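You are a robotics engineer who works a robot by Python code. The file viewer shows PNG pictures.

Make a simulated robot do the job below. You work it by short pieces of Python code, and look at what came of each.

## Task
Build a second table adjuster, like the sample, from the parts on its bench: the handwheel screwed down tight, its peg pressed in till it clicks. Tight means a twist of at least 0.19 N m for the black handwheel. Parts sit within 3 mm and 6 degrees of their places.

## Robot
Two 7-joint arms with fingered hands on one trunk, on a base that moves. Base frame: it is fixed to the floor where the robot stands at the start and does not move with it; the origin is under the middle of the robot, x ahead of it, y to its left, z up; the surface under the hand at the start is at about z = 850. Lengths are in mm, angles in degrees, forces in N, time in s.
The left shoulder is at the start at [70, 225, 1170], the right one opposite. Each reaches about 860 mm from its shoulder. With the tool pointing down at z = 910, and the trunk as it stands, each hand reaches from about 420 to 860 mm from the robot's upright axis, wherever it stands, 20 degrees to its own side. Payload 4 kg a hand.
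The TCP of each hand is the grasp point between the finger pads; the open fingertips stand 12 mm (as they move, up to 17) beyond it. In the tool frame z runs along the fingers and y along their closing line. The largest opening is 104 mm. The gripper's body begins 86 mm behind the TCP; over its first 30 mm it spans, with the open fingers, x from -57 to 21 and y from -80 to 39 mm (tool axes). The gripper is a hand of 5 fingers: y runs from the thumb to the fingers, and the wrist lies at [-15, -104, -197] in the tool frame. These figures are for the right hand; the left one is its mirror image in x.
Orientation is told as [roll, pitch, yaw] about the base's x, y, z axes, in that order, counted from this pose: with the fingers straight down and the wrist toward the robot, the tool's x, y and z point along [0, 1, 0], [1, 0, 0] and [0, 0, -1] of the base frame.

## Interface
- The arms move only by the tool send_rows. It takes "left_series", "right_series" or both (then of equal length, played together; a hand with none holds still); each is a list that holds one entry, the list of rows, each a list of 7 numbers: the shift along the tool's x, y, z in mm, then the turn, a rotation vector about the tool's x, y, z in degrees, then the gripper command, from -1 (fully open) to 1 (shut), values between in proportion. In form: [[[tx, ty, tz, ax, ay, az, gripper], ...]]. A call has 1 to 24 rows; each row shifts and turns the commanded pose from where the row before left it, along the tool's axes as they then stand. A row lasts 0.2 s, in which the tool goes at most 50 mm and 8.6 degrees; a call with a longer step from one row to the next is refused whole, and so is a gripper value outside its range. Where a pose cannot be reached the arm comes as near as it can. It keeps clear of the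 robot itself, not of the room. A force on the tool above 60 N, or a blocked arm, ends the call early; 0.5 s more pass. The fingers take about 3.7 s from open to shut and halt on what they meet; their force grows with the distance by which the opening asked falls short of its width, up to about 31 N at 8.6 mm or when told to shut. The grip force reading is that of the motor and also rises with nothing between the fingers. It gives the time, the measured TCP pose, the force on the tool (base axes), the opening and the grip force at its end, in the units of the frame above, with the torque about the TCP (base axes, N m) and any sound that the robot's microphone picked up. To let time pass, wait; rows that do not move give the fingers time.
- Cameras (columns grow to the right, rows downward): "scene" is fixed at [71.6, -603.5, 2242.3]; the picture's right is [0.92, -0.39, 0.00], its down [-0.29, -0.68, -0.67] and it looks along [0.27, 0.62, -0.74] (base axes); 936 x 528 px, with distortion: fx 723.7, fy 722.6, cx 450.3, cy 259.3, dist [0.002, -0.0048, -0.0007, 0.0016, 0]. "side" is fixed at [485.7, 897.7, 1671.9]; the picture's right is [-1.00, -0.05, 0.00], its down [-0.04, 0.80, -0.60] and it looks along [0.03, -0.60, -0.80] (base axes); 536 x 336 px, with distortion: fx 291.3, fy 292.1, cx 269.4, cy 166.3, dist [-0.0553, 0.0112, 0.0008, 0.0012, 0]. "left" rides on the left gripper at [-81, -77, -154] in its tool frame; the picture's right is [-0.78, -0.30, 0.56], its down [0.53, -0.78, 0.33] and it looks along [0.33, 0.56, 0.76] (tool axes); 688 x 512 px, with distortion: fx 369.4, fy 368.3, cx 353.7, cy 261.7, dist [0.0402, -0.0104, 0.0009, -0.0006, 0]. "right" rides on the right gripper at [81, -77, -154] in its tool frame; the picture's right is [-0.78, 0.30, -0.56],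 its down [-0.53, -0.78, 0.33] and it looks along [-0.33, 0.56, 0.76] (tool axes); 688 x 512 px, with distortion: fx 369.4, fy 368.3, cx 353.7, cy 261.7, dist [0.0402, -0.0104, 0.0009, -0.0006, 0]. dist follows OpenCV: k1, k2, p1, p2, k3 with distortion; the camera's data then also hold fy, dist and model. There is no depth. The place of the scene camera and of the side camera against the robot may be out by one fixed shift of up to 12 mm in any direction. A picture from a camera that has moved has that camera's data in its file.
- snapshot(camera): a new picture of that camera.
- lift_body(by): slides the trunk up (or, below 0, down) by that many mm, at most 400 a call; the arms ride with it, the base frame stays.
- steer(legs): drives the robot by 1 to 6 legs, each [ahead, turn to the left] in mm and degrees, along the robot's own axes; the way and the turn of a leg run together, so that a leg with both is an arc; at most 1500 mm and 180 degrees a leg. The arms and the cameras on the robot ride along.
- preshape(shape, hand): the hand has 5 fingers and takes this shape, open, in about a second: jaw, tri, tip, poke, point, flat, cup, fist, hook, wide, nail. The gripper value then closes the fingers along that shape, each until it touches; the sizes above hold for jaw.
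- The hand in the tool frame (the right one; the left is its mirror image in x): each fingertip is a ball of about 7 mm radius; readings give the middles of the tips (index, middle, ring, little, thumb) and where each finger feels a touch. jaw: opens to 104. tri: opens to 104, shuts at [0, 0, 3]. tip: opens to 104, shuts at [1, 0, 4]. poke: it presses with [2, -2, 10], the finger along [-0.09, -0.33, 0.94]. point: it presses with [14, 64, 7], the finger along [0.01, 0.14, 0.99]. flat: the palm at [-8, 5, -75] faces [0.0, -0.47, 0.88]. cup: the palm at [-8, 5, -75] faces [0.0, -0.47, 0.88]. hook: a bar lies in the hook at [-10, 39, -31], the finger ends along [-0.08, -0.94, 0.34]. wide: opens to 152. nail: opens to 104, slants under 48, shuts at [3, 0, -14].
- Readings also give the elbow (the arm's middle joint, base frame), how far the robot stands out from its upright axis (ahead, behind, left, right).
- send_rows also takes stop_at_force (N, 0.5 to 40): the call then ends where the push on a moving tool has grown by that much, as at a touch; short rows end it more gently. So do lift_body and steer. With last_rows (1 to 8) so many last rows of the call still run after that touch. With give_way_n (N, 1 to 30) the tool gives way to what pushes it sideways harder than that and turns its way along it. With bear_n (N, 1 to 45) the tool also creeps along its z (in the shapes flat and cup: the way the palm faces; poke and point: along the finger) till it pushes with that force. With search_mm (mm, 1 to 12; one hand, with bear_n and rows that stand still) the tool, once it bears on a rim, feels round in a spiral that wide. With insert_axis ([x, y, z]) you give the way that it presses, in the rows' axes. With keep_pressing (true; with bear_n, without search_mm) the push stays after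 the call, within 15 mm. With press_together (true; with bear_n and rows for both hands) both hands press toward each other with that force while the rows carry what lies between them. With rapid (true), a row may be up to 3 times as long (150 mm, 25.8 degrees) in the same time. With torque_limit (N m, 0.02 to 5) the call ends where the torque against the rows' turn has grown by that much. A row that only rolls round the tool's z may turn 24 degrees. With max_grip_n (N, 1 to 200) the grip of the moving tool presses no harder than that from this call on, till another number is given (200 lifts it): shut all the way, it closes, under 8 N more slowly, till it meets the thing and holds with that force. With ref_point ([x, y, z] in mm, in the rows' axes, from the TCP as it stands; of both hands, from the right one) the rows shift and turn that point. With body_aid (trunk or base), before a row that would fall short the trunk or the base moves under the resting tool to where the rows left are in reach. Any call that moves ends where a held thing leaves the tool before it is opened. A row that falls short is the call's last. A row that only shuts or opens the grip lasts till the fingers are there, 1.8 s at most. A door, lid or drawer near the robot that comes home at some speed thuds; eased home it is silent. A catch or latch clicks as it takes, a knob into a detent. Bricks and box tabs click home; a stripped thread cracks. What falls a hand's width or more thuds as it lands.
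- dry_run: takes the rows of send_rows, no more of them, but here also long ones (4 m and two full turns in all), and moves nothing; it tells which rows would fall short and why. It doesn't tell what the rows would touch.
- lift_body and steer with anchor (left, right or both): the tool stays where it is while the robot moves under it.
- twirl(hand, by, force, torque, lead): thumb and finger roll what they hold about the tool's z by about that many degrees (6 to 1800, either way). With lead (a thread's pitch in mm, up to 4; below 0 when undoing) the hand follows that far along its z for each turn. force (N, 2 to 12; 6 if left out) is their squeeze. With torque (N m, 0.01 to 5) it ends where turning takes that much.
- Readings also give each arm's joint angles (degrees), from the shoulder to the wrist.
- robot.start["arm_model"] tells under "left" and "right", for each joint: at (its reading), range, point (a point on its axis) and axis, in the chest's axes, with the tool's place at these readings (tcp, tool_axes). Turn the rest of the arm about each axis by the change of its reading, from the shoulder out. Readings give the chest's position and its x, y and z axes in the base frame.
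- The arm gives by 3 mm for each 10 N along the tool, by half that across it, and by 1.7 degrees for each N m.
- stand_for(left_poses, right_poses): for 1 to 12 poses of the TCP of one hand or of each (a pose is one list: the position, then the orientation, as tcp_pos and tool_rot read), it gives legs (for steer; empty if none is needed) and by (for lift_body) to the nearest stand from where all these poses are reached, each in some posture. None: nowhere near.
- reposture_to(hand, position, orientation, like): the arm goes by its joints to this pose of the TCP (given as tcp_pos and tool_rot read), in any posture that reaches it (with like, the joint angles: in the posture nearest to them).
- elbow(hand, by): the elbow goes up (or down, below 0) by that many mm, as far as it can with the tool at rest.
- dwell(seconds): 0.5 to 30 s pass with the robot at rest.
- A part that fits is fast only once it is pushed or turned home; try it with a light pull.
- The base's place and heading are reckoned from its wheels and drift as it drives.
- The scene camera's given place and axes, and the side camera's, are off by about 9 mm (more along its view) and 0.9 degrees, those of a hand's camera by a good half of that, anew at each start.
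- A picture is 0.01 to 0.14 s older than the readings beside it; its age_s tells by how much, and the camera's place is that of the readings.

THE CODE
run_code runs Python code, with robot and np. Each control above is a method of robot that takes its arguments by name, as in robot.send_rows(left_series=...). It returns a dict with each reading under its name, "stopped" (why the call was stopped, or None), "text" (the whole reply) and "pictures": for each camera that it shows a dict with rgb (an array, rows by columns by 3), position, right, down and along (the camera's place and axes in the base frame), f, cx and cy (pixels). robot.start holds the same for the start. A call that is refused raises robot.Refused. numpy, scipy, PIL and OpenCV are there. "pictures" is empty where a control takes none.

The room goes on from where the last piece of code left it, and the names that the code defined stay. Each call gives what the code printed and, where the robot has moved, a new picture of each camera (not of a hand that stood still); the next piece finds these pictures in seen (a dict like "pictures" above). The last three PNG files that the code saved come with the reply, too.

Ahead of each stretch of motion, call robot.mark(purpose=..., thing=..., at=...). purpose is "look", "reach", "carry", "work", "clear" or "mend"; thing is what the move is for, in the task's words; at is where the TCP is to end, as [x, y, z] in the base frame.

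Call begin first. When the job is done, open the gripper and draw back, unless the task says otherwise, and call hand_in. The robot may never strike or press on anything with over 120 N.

Request:
begin()

```text
The code runs in /workdir/runs/start0.
clock: 0.0
left_tcp_pos: [380.7, 431.6, 1125.4]
left_tool_rot: [0.0, 0.0, -0.1]
left_force: [-0.4, 0.1, -0.1]
left_ft_torque: [-0.03, 0.01, -0.01]
left_opening: 103.7
left_gripper_force: 0.1
left_shape: jaw
left_fingertips: [[-6.5, 58.3, 3.5], [11.0, 58.4, 4.2], [28.0, 60.0, 0.7], [42.8, 57.3, -19.2], [-0.1, -59.3, 2.5]]
left_joint angles: [-0.9, 75.8, 45.4, 123.4, 84.2, -101.6, 23.3]
left_elbow: [84.9, 547.4, 1102.4]
right_tcp_pos: [535.7, 6.0, 1157.2]
right_tool_rot: [0.0, 0.1, 0.0]
right_force: [0.8, 0.5, 0.0]
right_ft_torque: [0.01, 0.01, -0.01]
right_opening: 103.6
right_gripper_force: 0.0
right_shape: jaw
right_fingertips: [[6.2, 57.4, 3.2], [-11.1, 59.1, 3.8], [-27.7, 59.3, -0.1], [-42.6, 56.4, -19.5], [-0.1, -59.7, 2.3]]
right_joint angles: [99.1, 14.4, -67.6, 95.5, -116.4, 105.8, -108.1]
right_elbow: [389.3, -289.7, 1229.5]
trunk travel left (down, up): [-665.0, 275.0]
robot x, y, heading: [-6.4, 0.4, -0.1]
stands out: [612.0, 270.0, 618.0, 357.0]
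chest position: [-0.1, 0.7, 1170.2]
chest axes: [[1.0, 0.0, -0.0002], [0.0, 1.0, -0.0002], [0.0002, 0.0002, 1.0]]
at 0 s; pictures: scene, right, left, side
```

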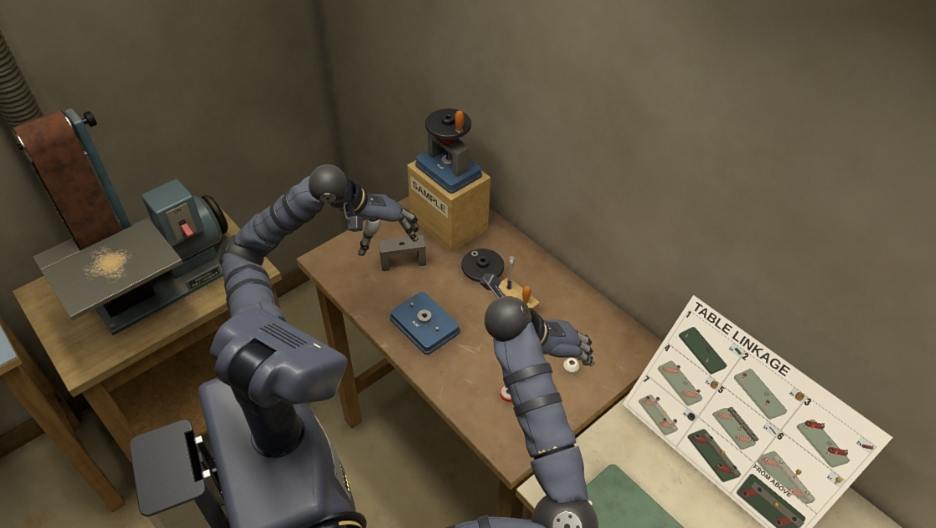

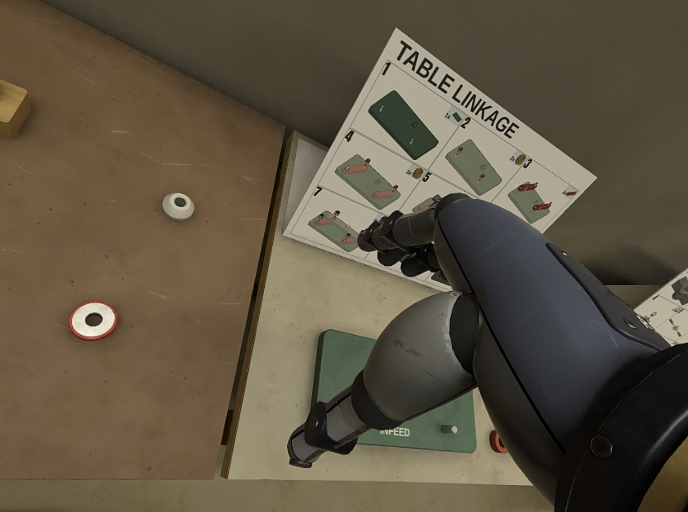

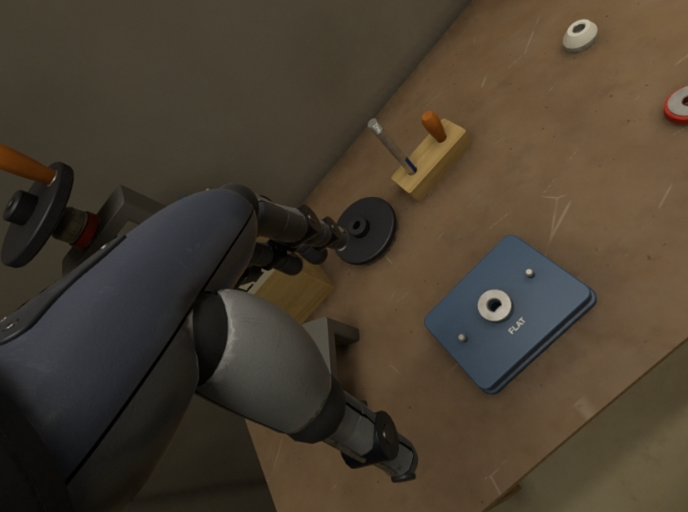

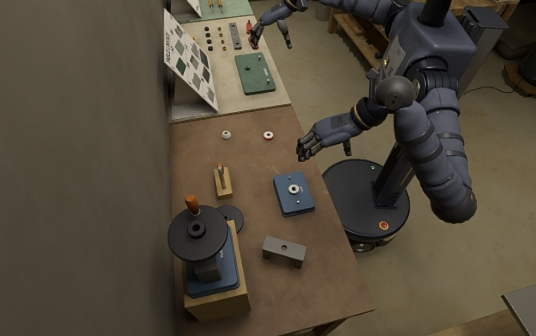

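```python
from PIL import Image
import cv2
S=robot.start
print(S.keys())
P0=S['pictures']
for k,v in P0.items():
    print(k,{a:(b if a!='rgb' else b.shape) for a,b in v.items()})
print(S['arm_model'])
def crop(pic,x0,y0,x1,y1,s,name):
    im=Image.fromarray(pic['rgb']).crop((x0,y0,x1,y1)).resize((int((x1-x0)*s),int((y1-y0)*s)),Image.LANCZOS)
    im.save(name); return im
crop(P0['scene'],390,90,520,260,6,'a.png')
crop(P0['scene'],360,210,620,420,4.5,'b.png')
crop(P0['side'],150,110,350,330,5,'c.png')
```

```text
dict_keys(['stopped', 'text', 'clock', 'left_tcp_pos', 'left_tool_rot', 'left_force', 'left_ft_torque', 'left_opening', 'left_gripper_force', 'left_shape', 'left_fingertips', 'left_joint angles', 'left_elbow', 'right_tcp_pos', 'right_tool_rot', 'right_force', 'right_ft_torque', 'right_opening', 'right_gripper_force', 'right_shape', 'right_fingertips', 'right_joint angles', 'right_elbow', 'trunk travel left (down, up)', 'robot x, y, heading', 'stands out', 'chest position', 'chest axes', 'pictures', 'arm_model'])
scene {'position': array([  71.6, -603.5, 2242.3]), 'right': array([ 0.919 , -0.3943,  0.    ]), 'down': array([-0.2917, -0.6799, -0.6728]), 'along': array([ 0.2653,  0.6183, -0.7399]), 'f': 723.7, 'cx': 450.3, 'cy': 259.3, 'fy': 722.6, 'dist': array([ 0.002 , -0.0048, -0.0007,  0.0016,  0.    ]), 'model': 'radial', 'age_s': 0.025, 'rgb': (528, 936, 3)}
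right {'position': array([ 458.5,   88.8, 1312.8]), 'right': array([ 0.2959, -0.775 ,  0.5584]), 'down': array([-0.7759, -0.536 , -0.3327]), 'along': array([ 0.5572, -0.3348, -0.76  ]), 'f': 369.4, 'cx': 353.7, 'cy': 261.7, 'fy': 368.3, 'dist': array([ 0.0402, -0.0104,  0.0009, -0.0006,  0.    ]), 'model': 'radial', 'age_s': 0.018, 'rgb': (512, 688, 3)}
left {'position': array([ 302.8,  350.2, 1278.6]), 'right': array([-0.2969, -0.7766, -0.5556]), 'down': array([-0.7764,  0.535 , -0.333 ]), 'along': array([ 0.5559,  0.3325, -0.7618]), 'f': 369.4, 'cx': 353.7, 'cy': 261.7, 'fy': 368.3, 'dist': array([ 0.0402, -0.0104,  0.0009, -0.0006,  0.    ]), 'model': 'radial', 'age_s': 0.029, 'rgb': (512, 688, 3)}
side {'position': array([ 485.7,  897.7, 1671.9]), 'right': array([-0.9988, -0.048 ,  0.    ]), 'down': array([-0.0384,  0.7996, -0.5993]), 'along': array([ 0.0288, -0.5986, -0.8005]), 'f': 291.3, 'cx': 269.4, 'cy': 166.3, 'fy': 292.1, 'dist': array([-0.0553,  0.0112,  0.0008,  0.0012,  0.    ]), 'model': 'radial', 'age_s': 0.02, 'rgb': (336, 536, 3)}
{'left': {'at': [-0.9, 75.8, 45.41, 123.4, 84.24, -101.6, 23.29], 'range': [[-66.0, 170.0], [-23.0, 147.0], [-147.0, 147.0], [2.0, 144.0], [-164.0, 164.0], [-115.0, 115.0], [-172.0, 172.0]], 'point': [[69.8, 154.8, 0.1], [69.8, 224.8, 0.1], [69.4, 320.8, -24.1], [82.8, 548.2, -67.1], [149.8, 527.8, 5.9], [275.7, 446.1, 153.9], [308.8, 446.0, 110.0]], 'axis': [[0.0, -1.0, -0.0002], [0.9999, 0.0, -0.0155], [0.0038, -0.9695, 0.245], [0.7015, -0.172, -0.6915], [-0.5971, 0.3879, -0.7022], [-0.3167, -0.9182, -0.238], [-0.602, 0.0006, 0.7985]], 'slides': [False, False, False, False, False, False, False], 'tcp': [380.1, 431.0, -43.3], 'tool_axes': [[0.001, 1.0, -0.0001], [1.0, -0.001, 0.0002], [0.0002, -0.0001, -1.0]]}, 'right': {'at':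 [99.14, 14.43, -67.57, 95.47, -116.43, 105.77, -108.06], 'range': [[-66.0, 170.0], [-23.0, 147.0], [-147.0, 147.0], [2.0, 144.0], [-164.0, 164.0], [-115.0, 115.0], [-172.0, 172.0]], 'point': [[69.8, -155.2, 0.0], [69.8, -225.2, 0.0], [164.5, -249.9, 15.3], [388.7, -289.6, 59.1], [415.4, -202.1, 102.3], [431.2, -9.2, 186.0], [464.3, -9.2, 142.0]], 'axis': [[0.0, -1.0, -0.0002], [0.159, 0.0002, -0.9873], [0.9561, -0.2492, 0.1539], [-0.2408, -0.3696, 0.8974], [0.0748, 0.9148, 0.3968], [-0.7593, 0.3102, -0.572], [0.6018, 0.0002, -0.7987]], 'slides': [False, False, False, False, False, False, False], 'tcp': [535.6, 5.8, -11.3], 'tool_axes': [[0.0001, 1.0, 0.0004], [1.0, -0.0001, -0.0001], [-0.0001, 0.0004, -1.0]]}}
at 0 s; pictures: a.png, b.png, c.png
```

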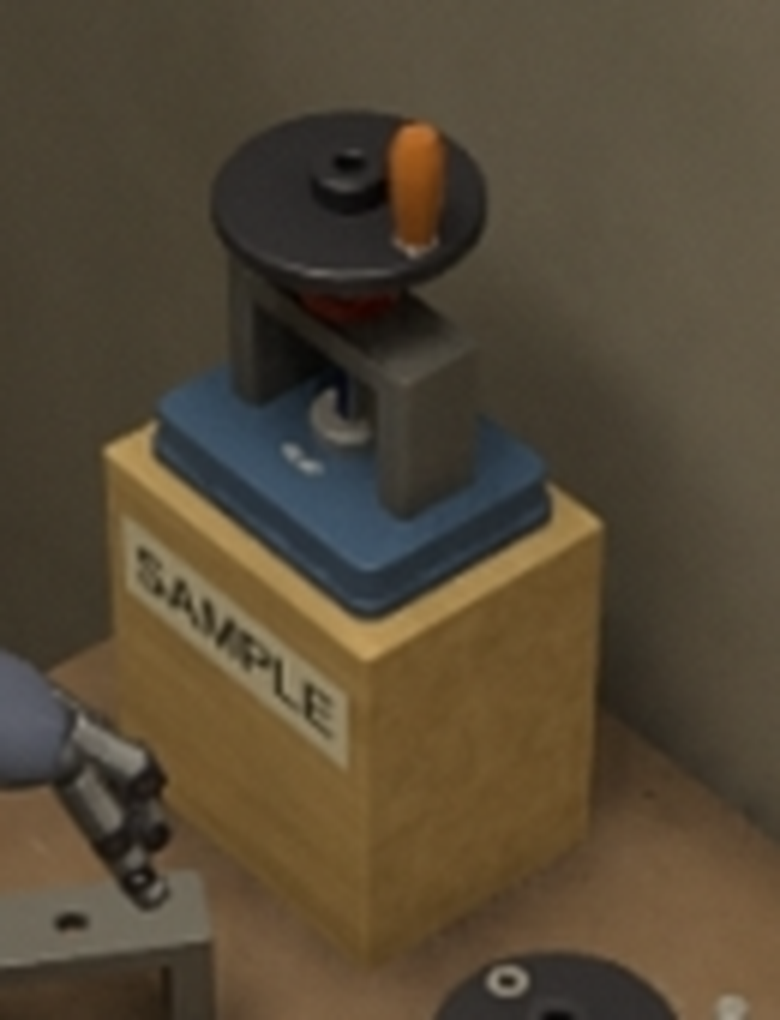

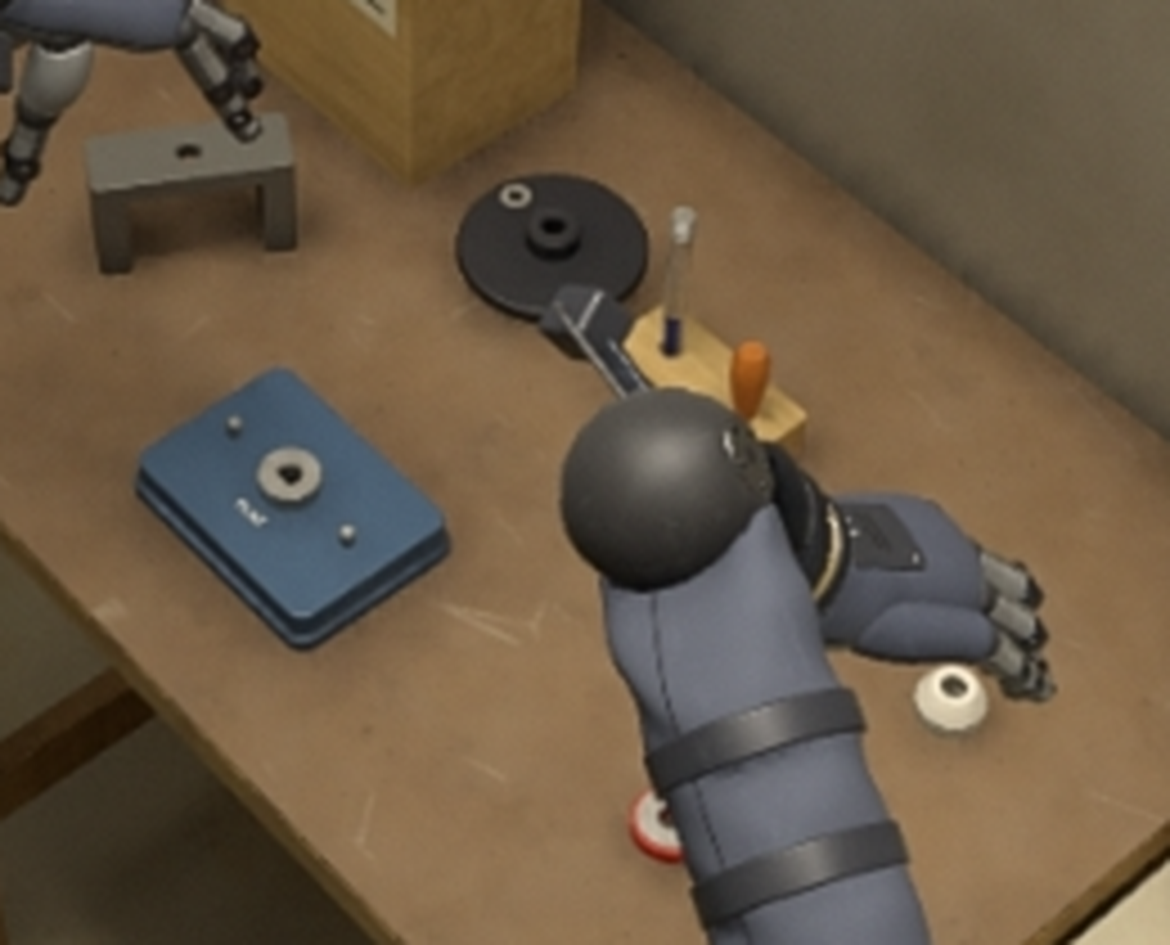

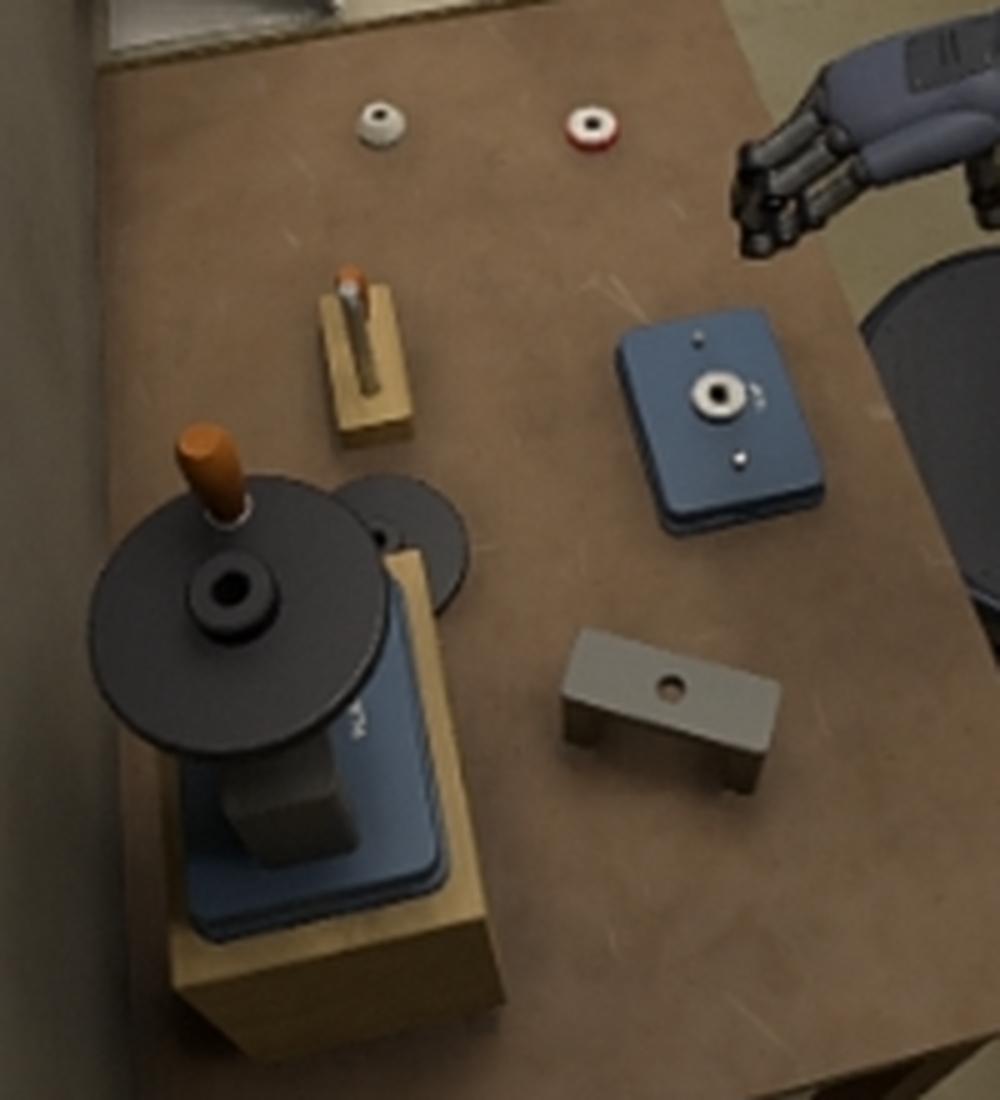

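```python
crop(P0['left'],0,130,180,290,6,'a.png')
crop(P0['left'],320,90,610,400,3.5,'b.png')
crop(P0['right'],50,170,220,360,5.5,'c.png')
```

```text
at 0 s; pictures: a.png, b.png, c.png
```

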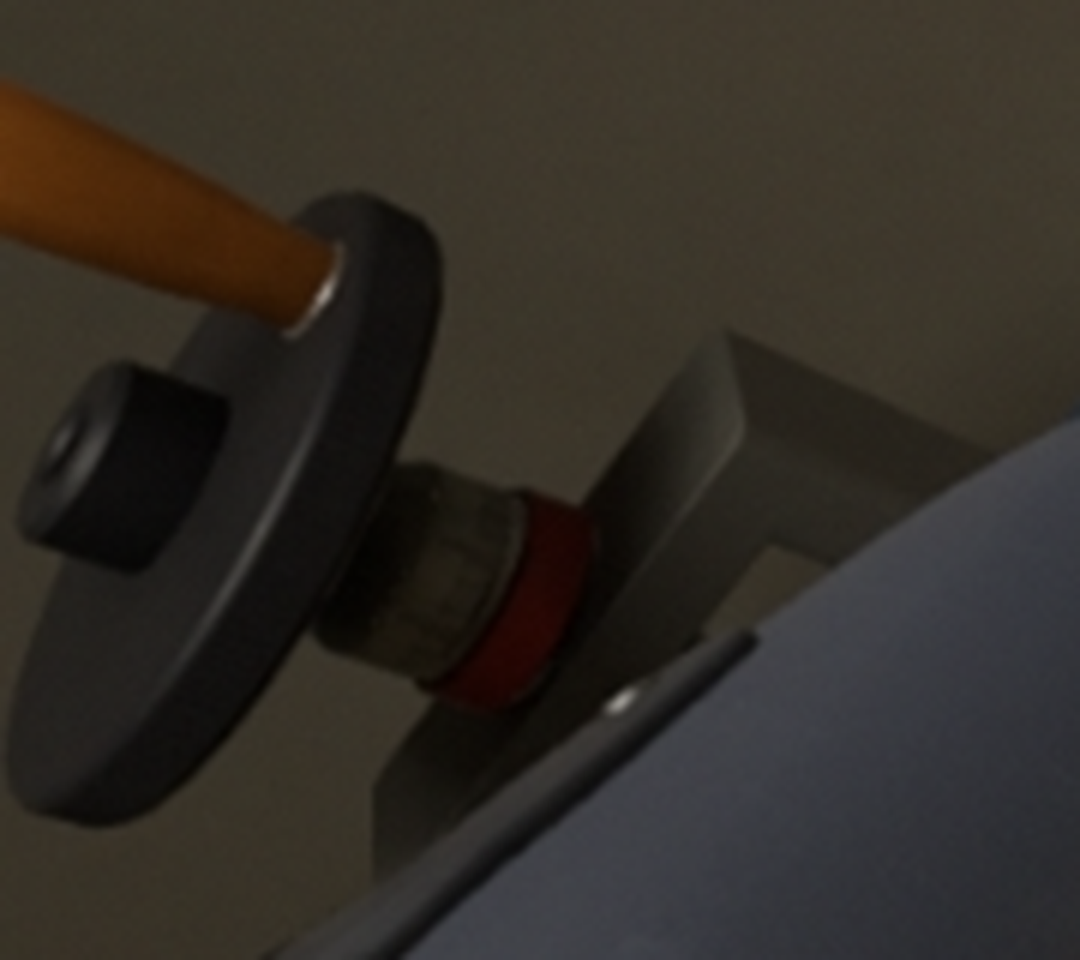

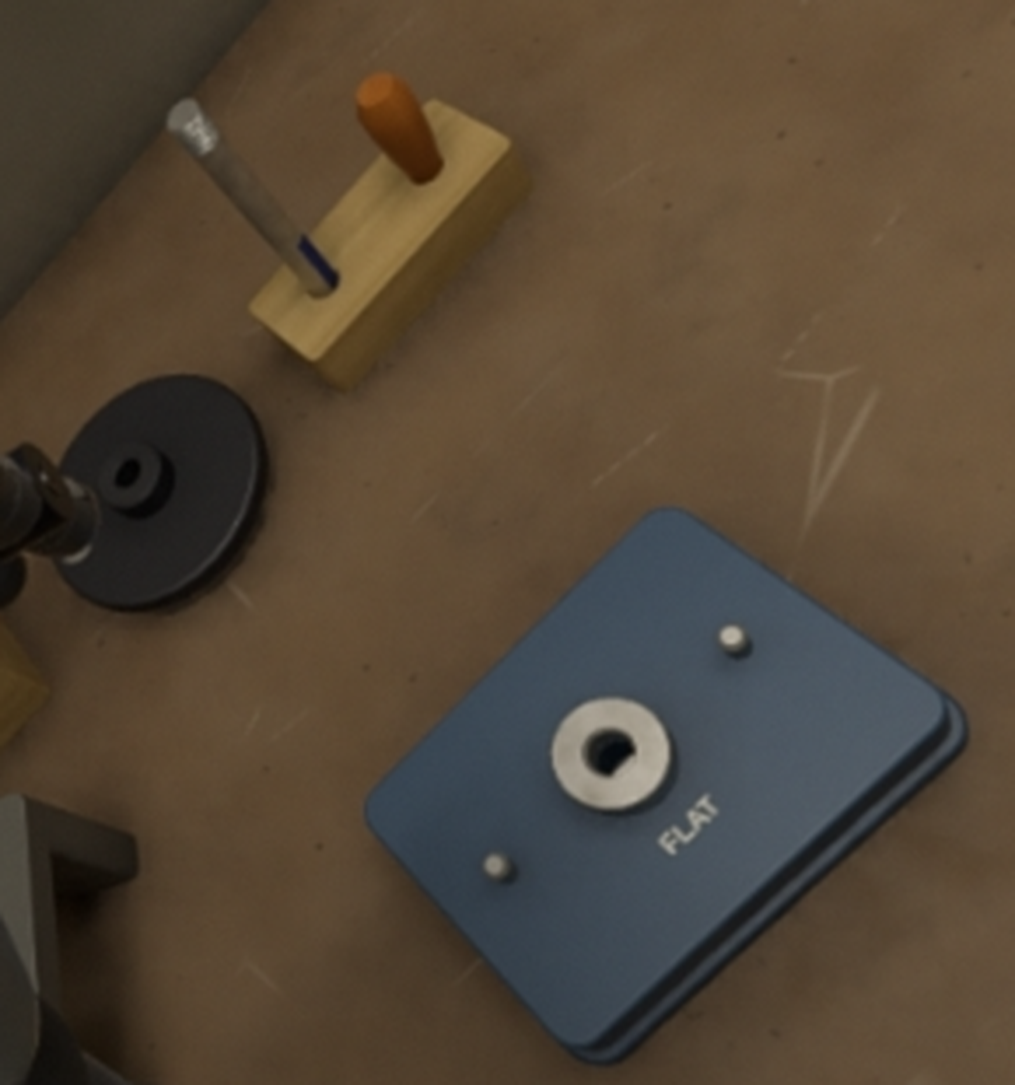

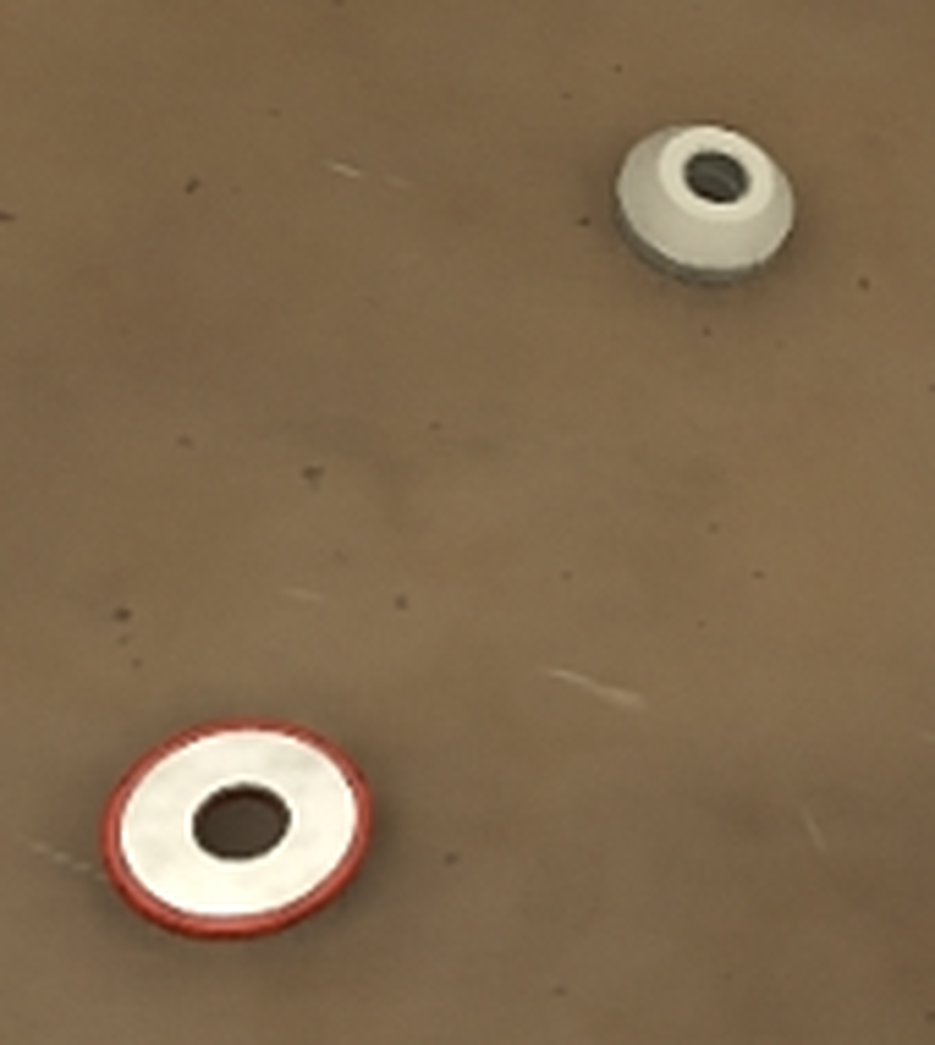

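```python
from scipy.spatial.transform import Rotation as Rot
from scipy.optimize import least_squares
def camR(p): return np.array([p['right'],p['down'],p['along']])
def K(p): return np.array([[p['f'],0,p['cx']],[0,p['fy'],p['cy']],[0,0,1.]])
def ray(p,u,v):
    x=cv2.undistortPoints(np.array([[[u,v]]],float),K(p),np.array(p['dist']))[0,0]
    d=camR(p).T@np.array([x[0],x[1],1]); return np.array(p['position'],float),d/np.linalg.norm(d)
def proj(p,X):
    X=np.atleast_2d(np.array(X,float)); c=(X-p['position'])@camR(p).T
    uv,_=cv2.projectPoints(c,np.zeros(3),np.zeros(3),K(p),np.array(p['dist'])); return uv[:,0,:]
def onz(p,u,v,z):
    o,d=ray(p,u,v); return o+d*(z-o[2])/d[2]
def tri(obs):
    A=np.zeros((3,3));b=np.zeros(3)
    rs=[ray(*o) for o in obs]
    for o,d in rs:
        M=np.eye(3)-np.outer(d,d);A+=M;b+=M@o
    X=np.linalg.solve(A,b)
    return X,[round(float(np.linalg.norm(np.cross(X-o,d))),1) for o,d in rs]
def avg(cam,n=6):
    ims=[];p=None
    for i in range(n):
        r=robot.snapshot(camera=cam); p=r['pictures'][cam]; ims.append(p['rgb'].astype(float))
    p=dict(p); p['rgb']=np.clip(np.mean(ims,0)+.5,0,255).astype(np.uint8); p['sd']=np.std(ims,0).mean(); return p
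A0={c:avg(c) for c in ['scene','side','left','right']}
print({c:A0[c]['sd'] for c in A0})
def crop(pic,x0,y0,x1,y1,s,name=None,gam=1.0,grid=0,pts=None):
    a=pic['rgb'][y0:y1,x0:x1].astype(float)/255
    a=(a**gam*255).astype(np.uint8)
    a=cv2.resize(a,None,fx=s,fy=s,interpolation=cv2.INTER_CUBIC)
    f=lambda u,v:(int(round((u-x0+.5)*s-.5)),int(round((v-y0+.5)*s-.5)))
    if grid:
        for x in range((x0//grid+1)*grid,x1,grid):
            X=f(x,0)[0]; cv2.line(a,(X,0),(X,10),(0,255,0),1); cv2.putText(a,str(x),(X-14,24),0,.42,(0,255,0),1)
            for y in range((y0//grid+1)*grid,y1,grid): cv2.circle(a,f(x,y),1,(0,255,0),-1)
        for y in range((y0//grid+1)*grid,y1,grid):
            Y=f(0,y)[1]; cv2.line(a,(0,Y),(10,Y),(0,255,0),1); cv2.putText(a,str(y),(12,Y+4),0,.42,(0,255,0),1)
    if pts is not None:
        for u,v in pts:
            if abs(u)<5000 and abs(v)<5000: cv2.circle(a,f(u,v),1,(255,0,255),-1)
    if name: Image.fromarray(a).save(name)
    return a
crop(A0['left'],350,100,480,210,8,'a.png',.7,10)
crop(A0['left'],440,250,560,360,8,'b.png',.8,10)
crop(A0['scene'],450,235,550,325,10,'c.png',.8,10)
```

```text
{'scene': np.float64(0.744700314782343), 'side': np.float64(0.6690720957388026), 'left': np.float64(4.187578225596092), 'right': np.float64(4.502996413659057)}
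at 0 s; pictures: a.png, b.png, c.png
```

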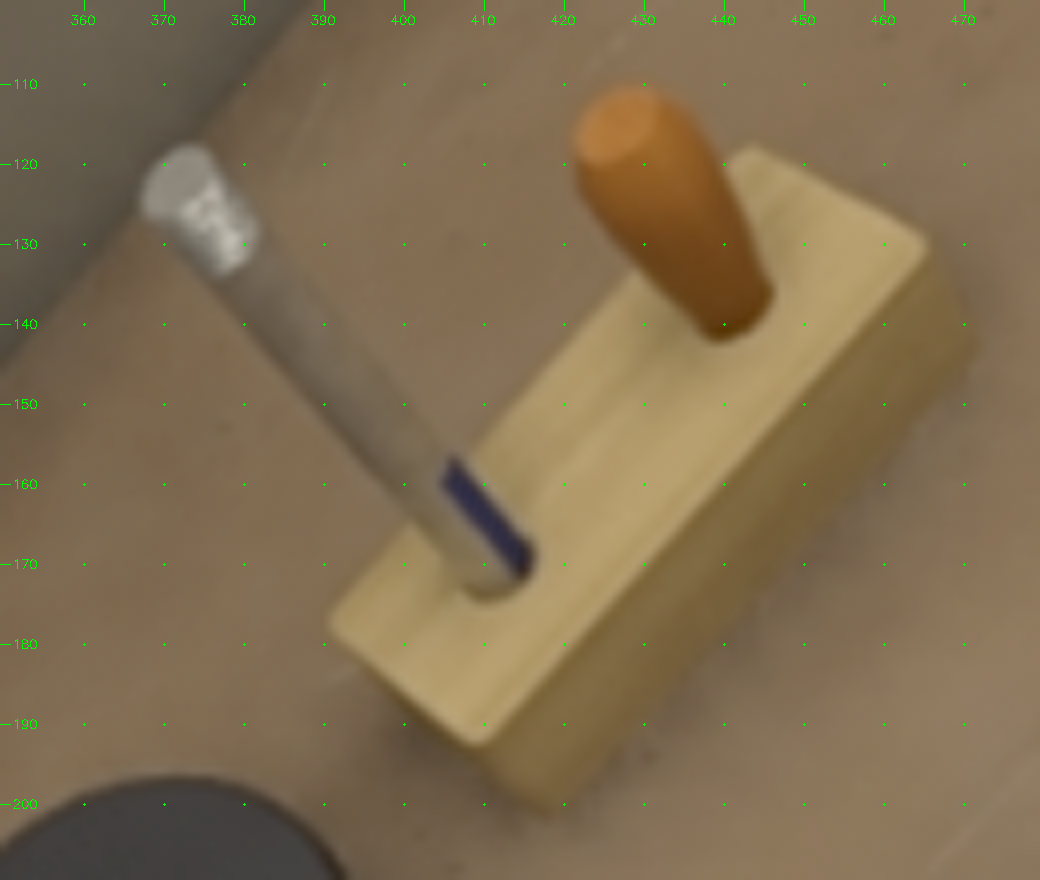

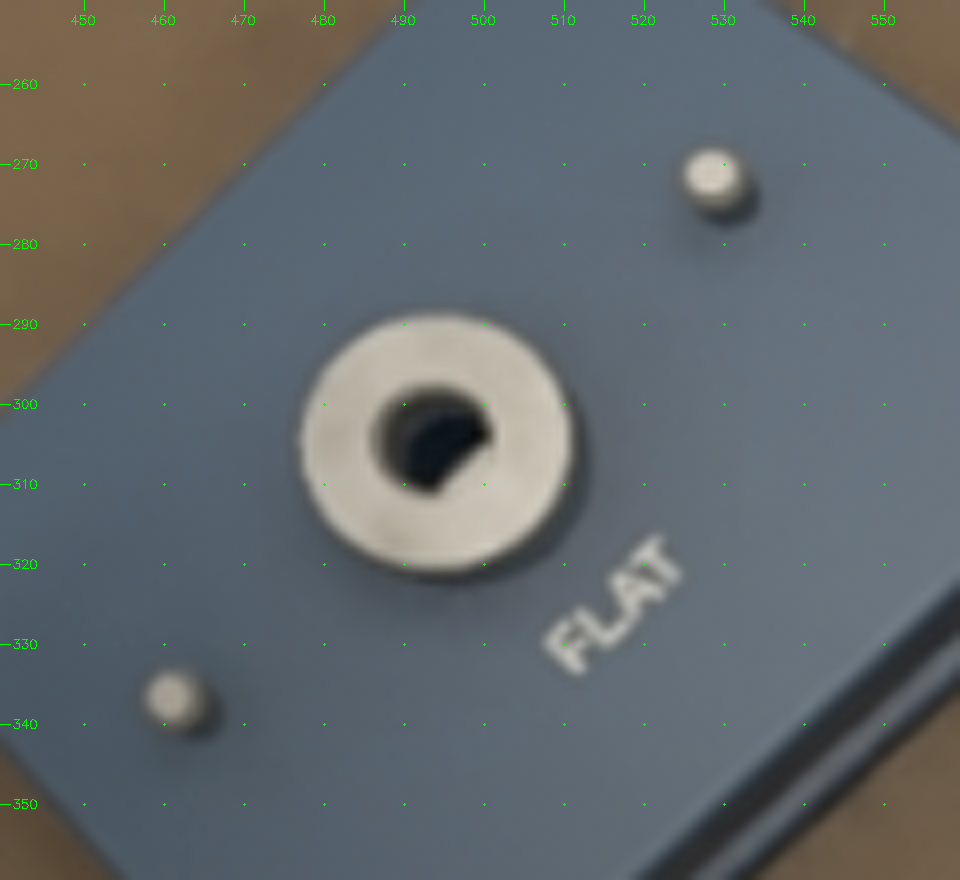

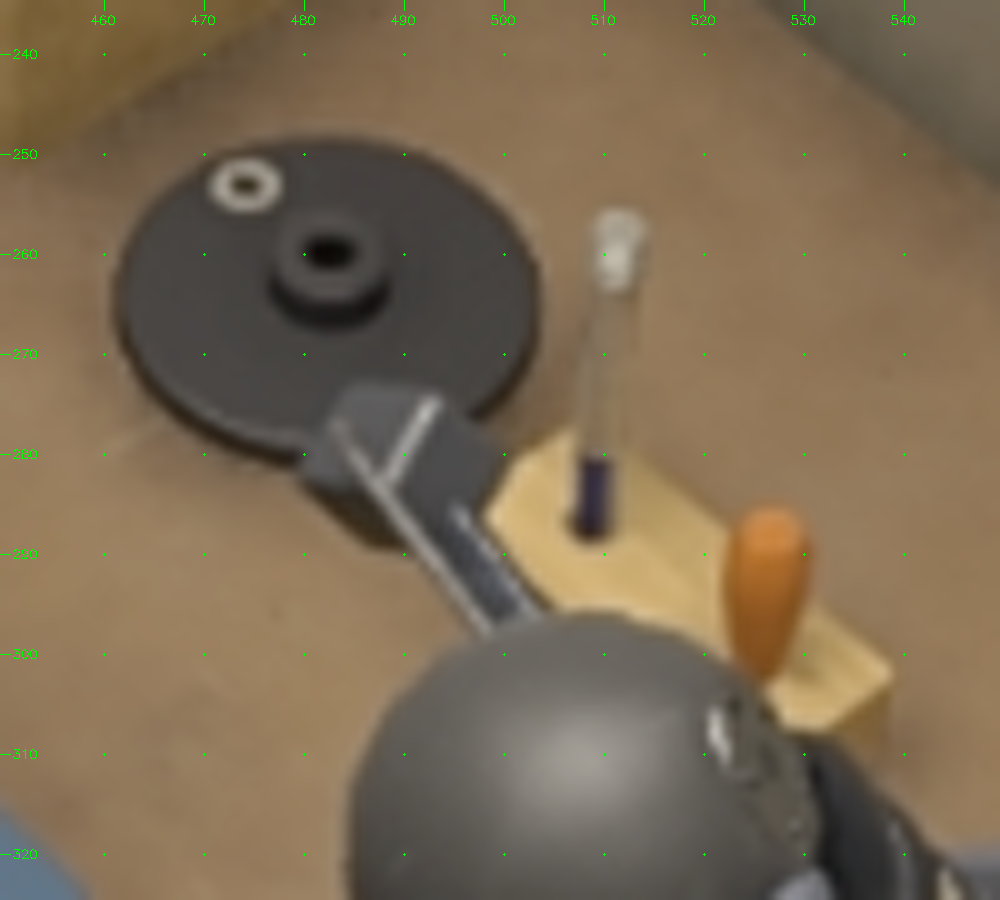

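```python
crop(A0['scene'],370,225,470,360,8,'a.png',.8,10)
crop(A0['side'],205,120,325,275,7,'b.png',.8,10)
crop(A0['scene'],400,100,500,260,7,'c.png',.6,10)
```

```text
at 0 s; pictures: a.png, b.png, c.png
```

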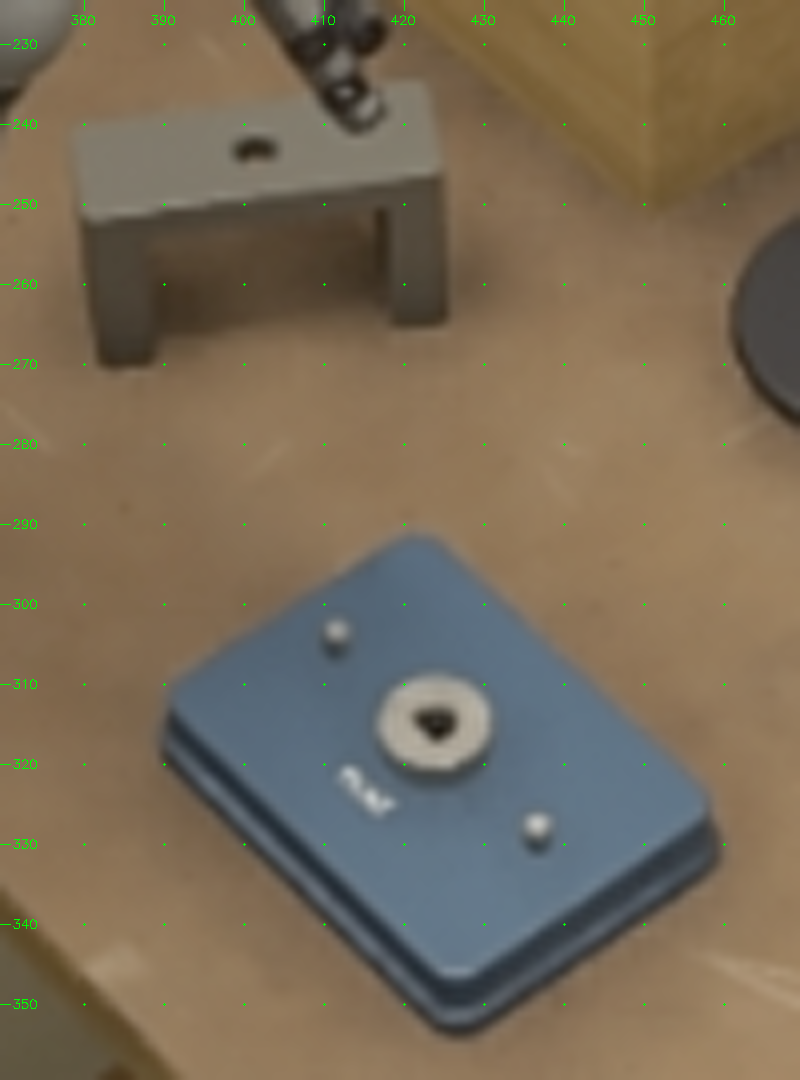

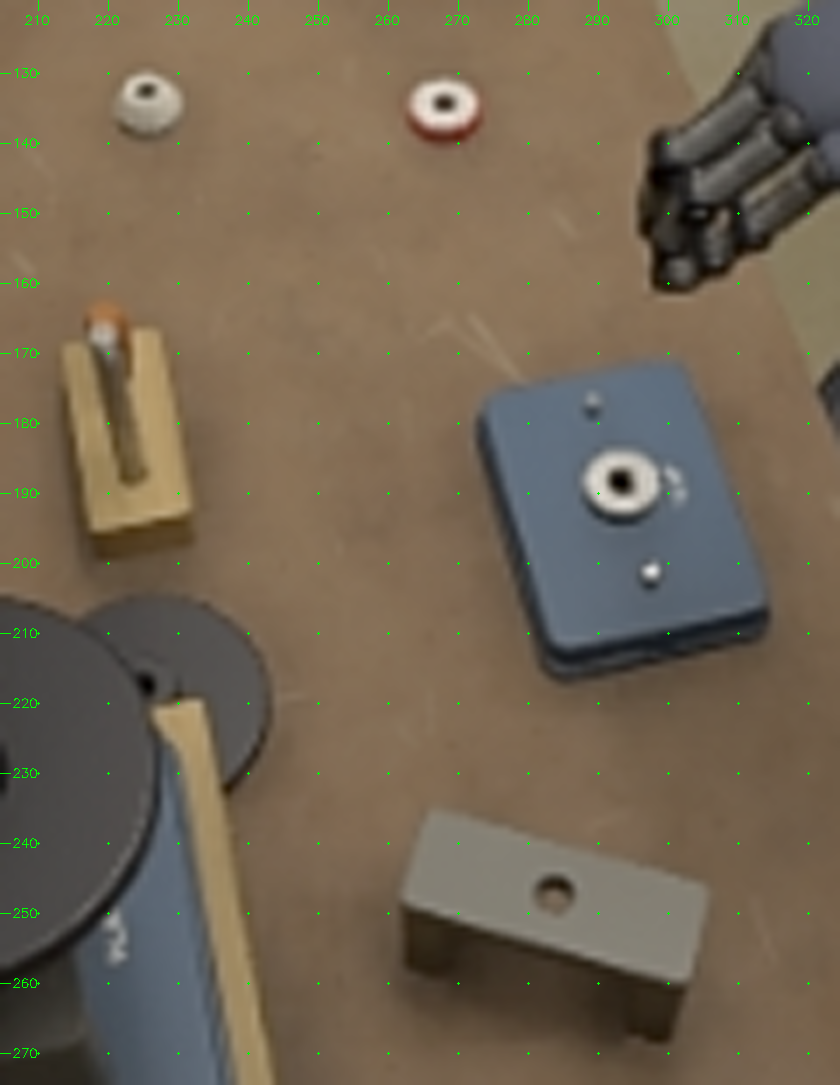

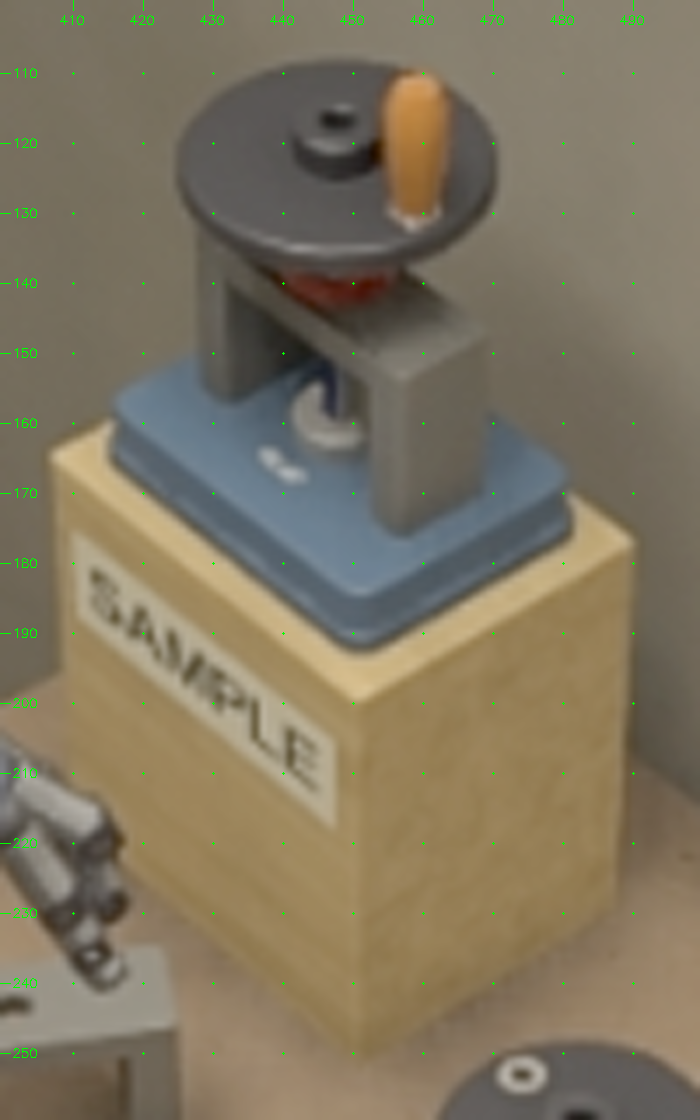

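```python
crop(A0['left'],0,135,170,285,6,'a.png',.5,10)
a=crop(A0['left'],550,5,688,135,5,None,.8,10)
b=crop(A0['scene'],490,345,628,410,5,None,.8,10)
Image.fromarray(np.vstack([a,b])).save('b.png')
a=crop(A0['right'],150,180,210,230,9,None,.8,10)
b=crop(A0['right'],65,295,125,345,9,None,.8,10)
c=crop(A0['right'],0,60,60,160,9,None,.8,10)
Image.fromarray(np.hstack([np.vstack([a,b]),c])).save('c.png')
```

```text
at 0 s; pictures: a.png, b.png, c.png
```

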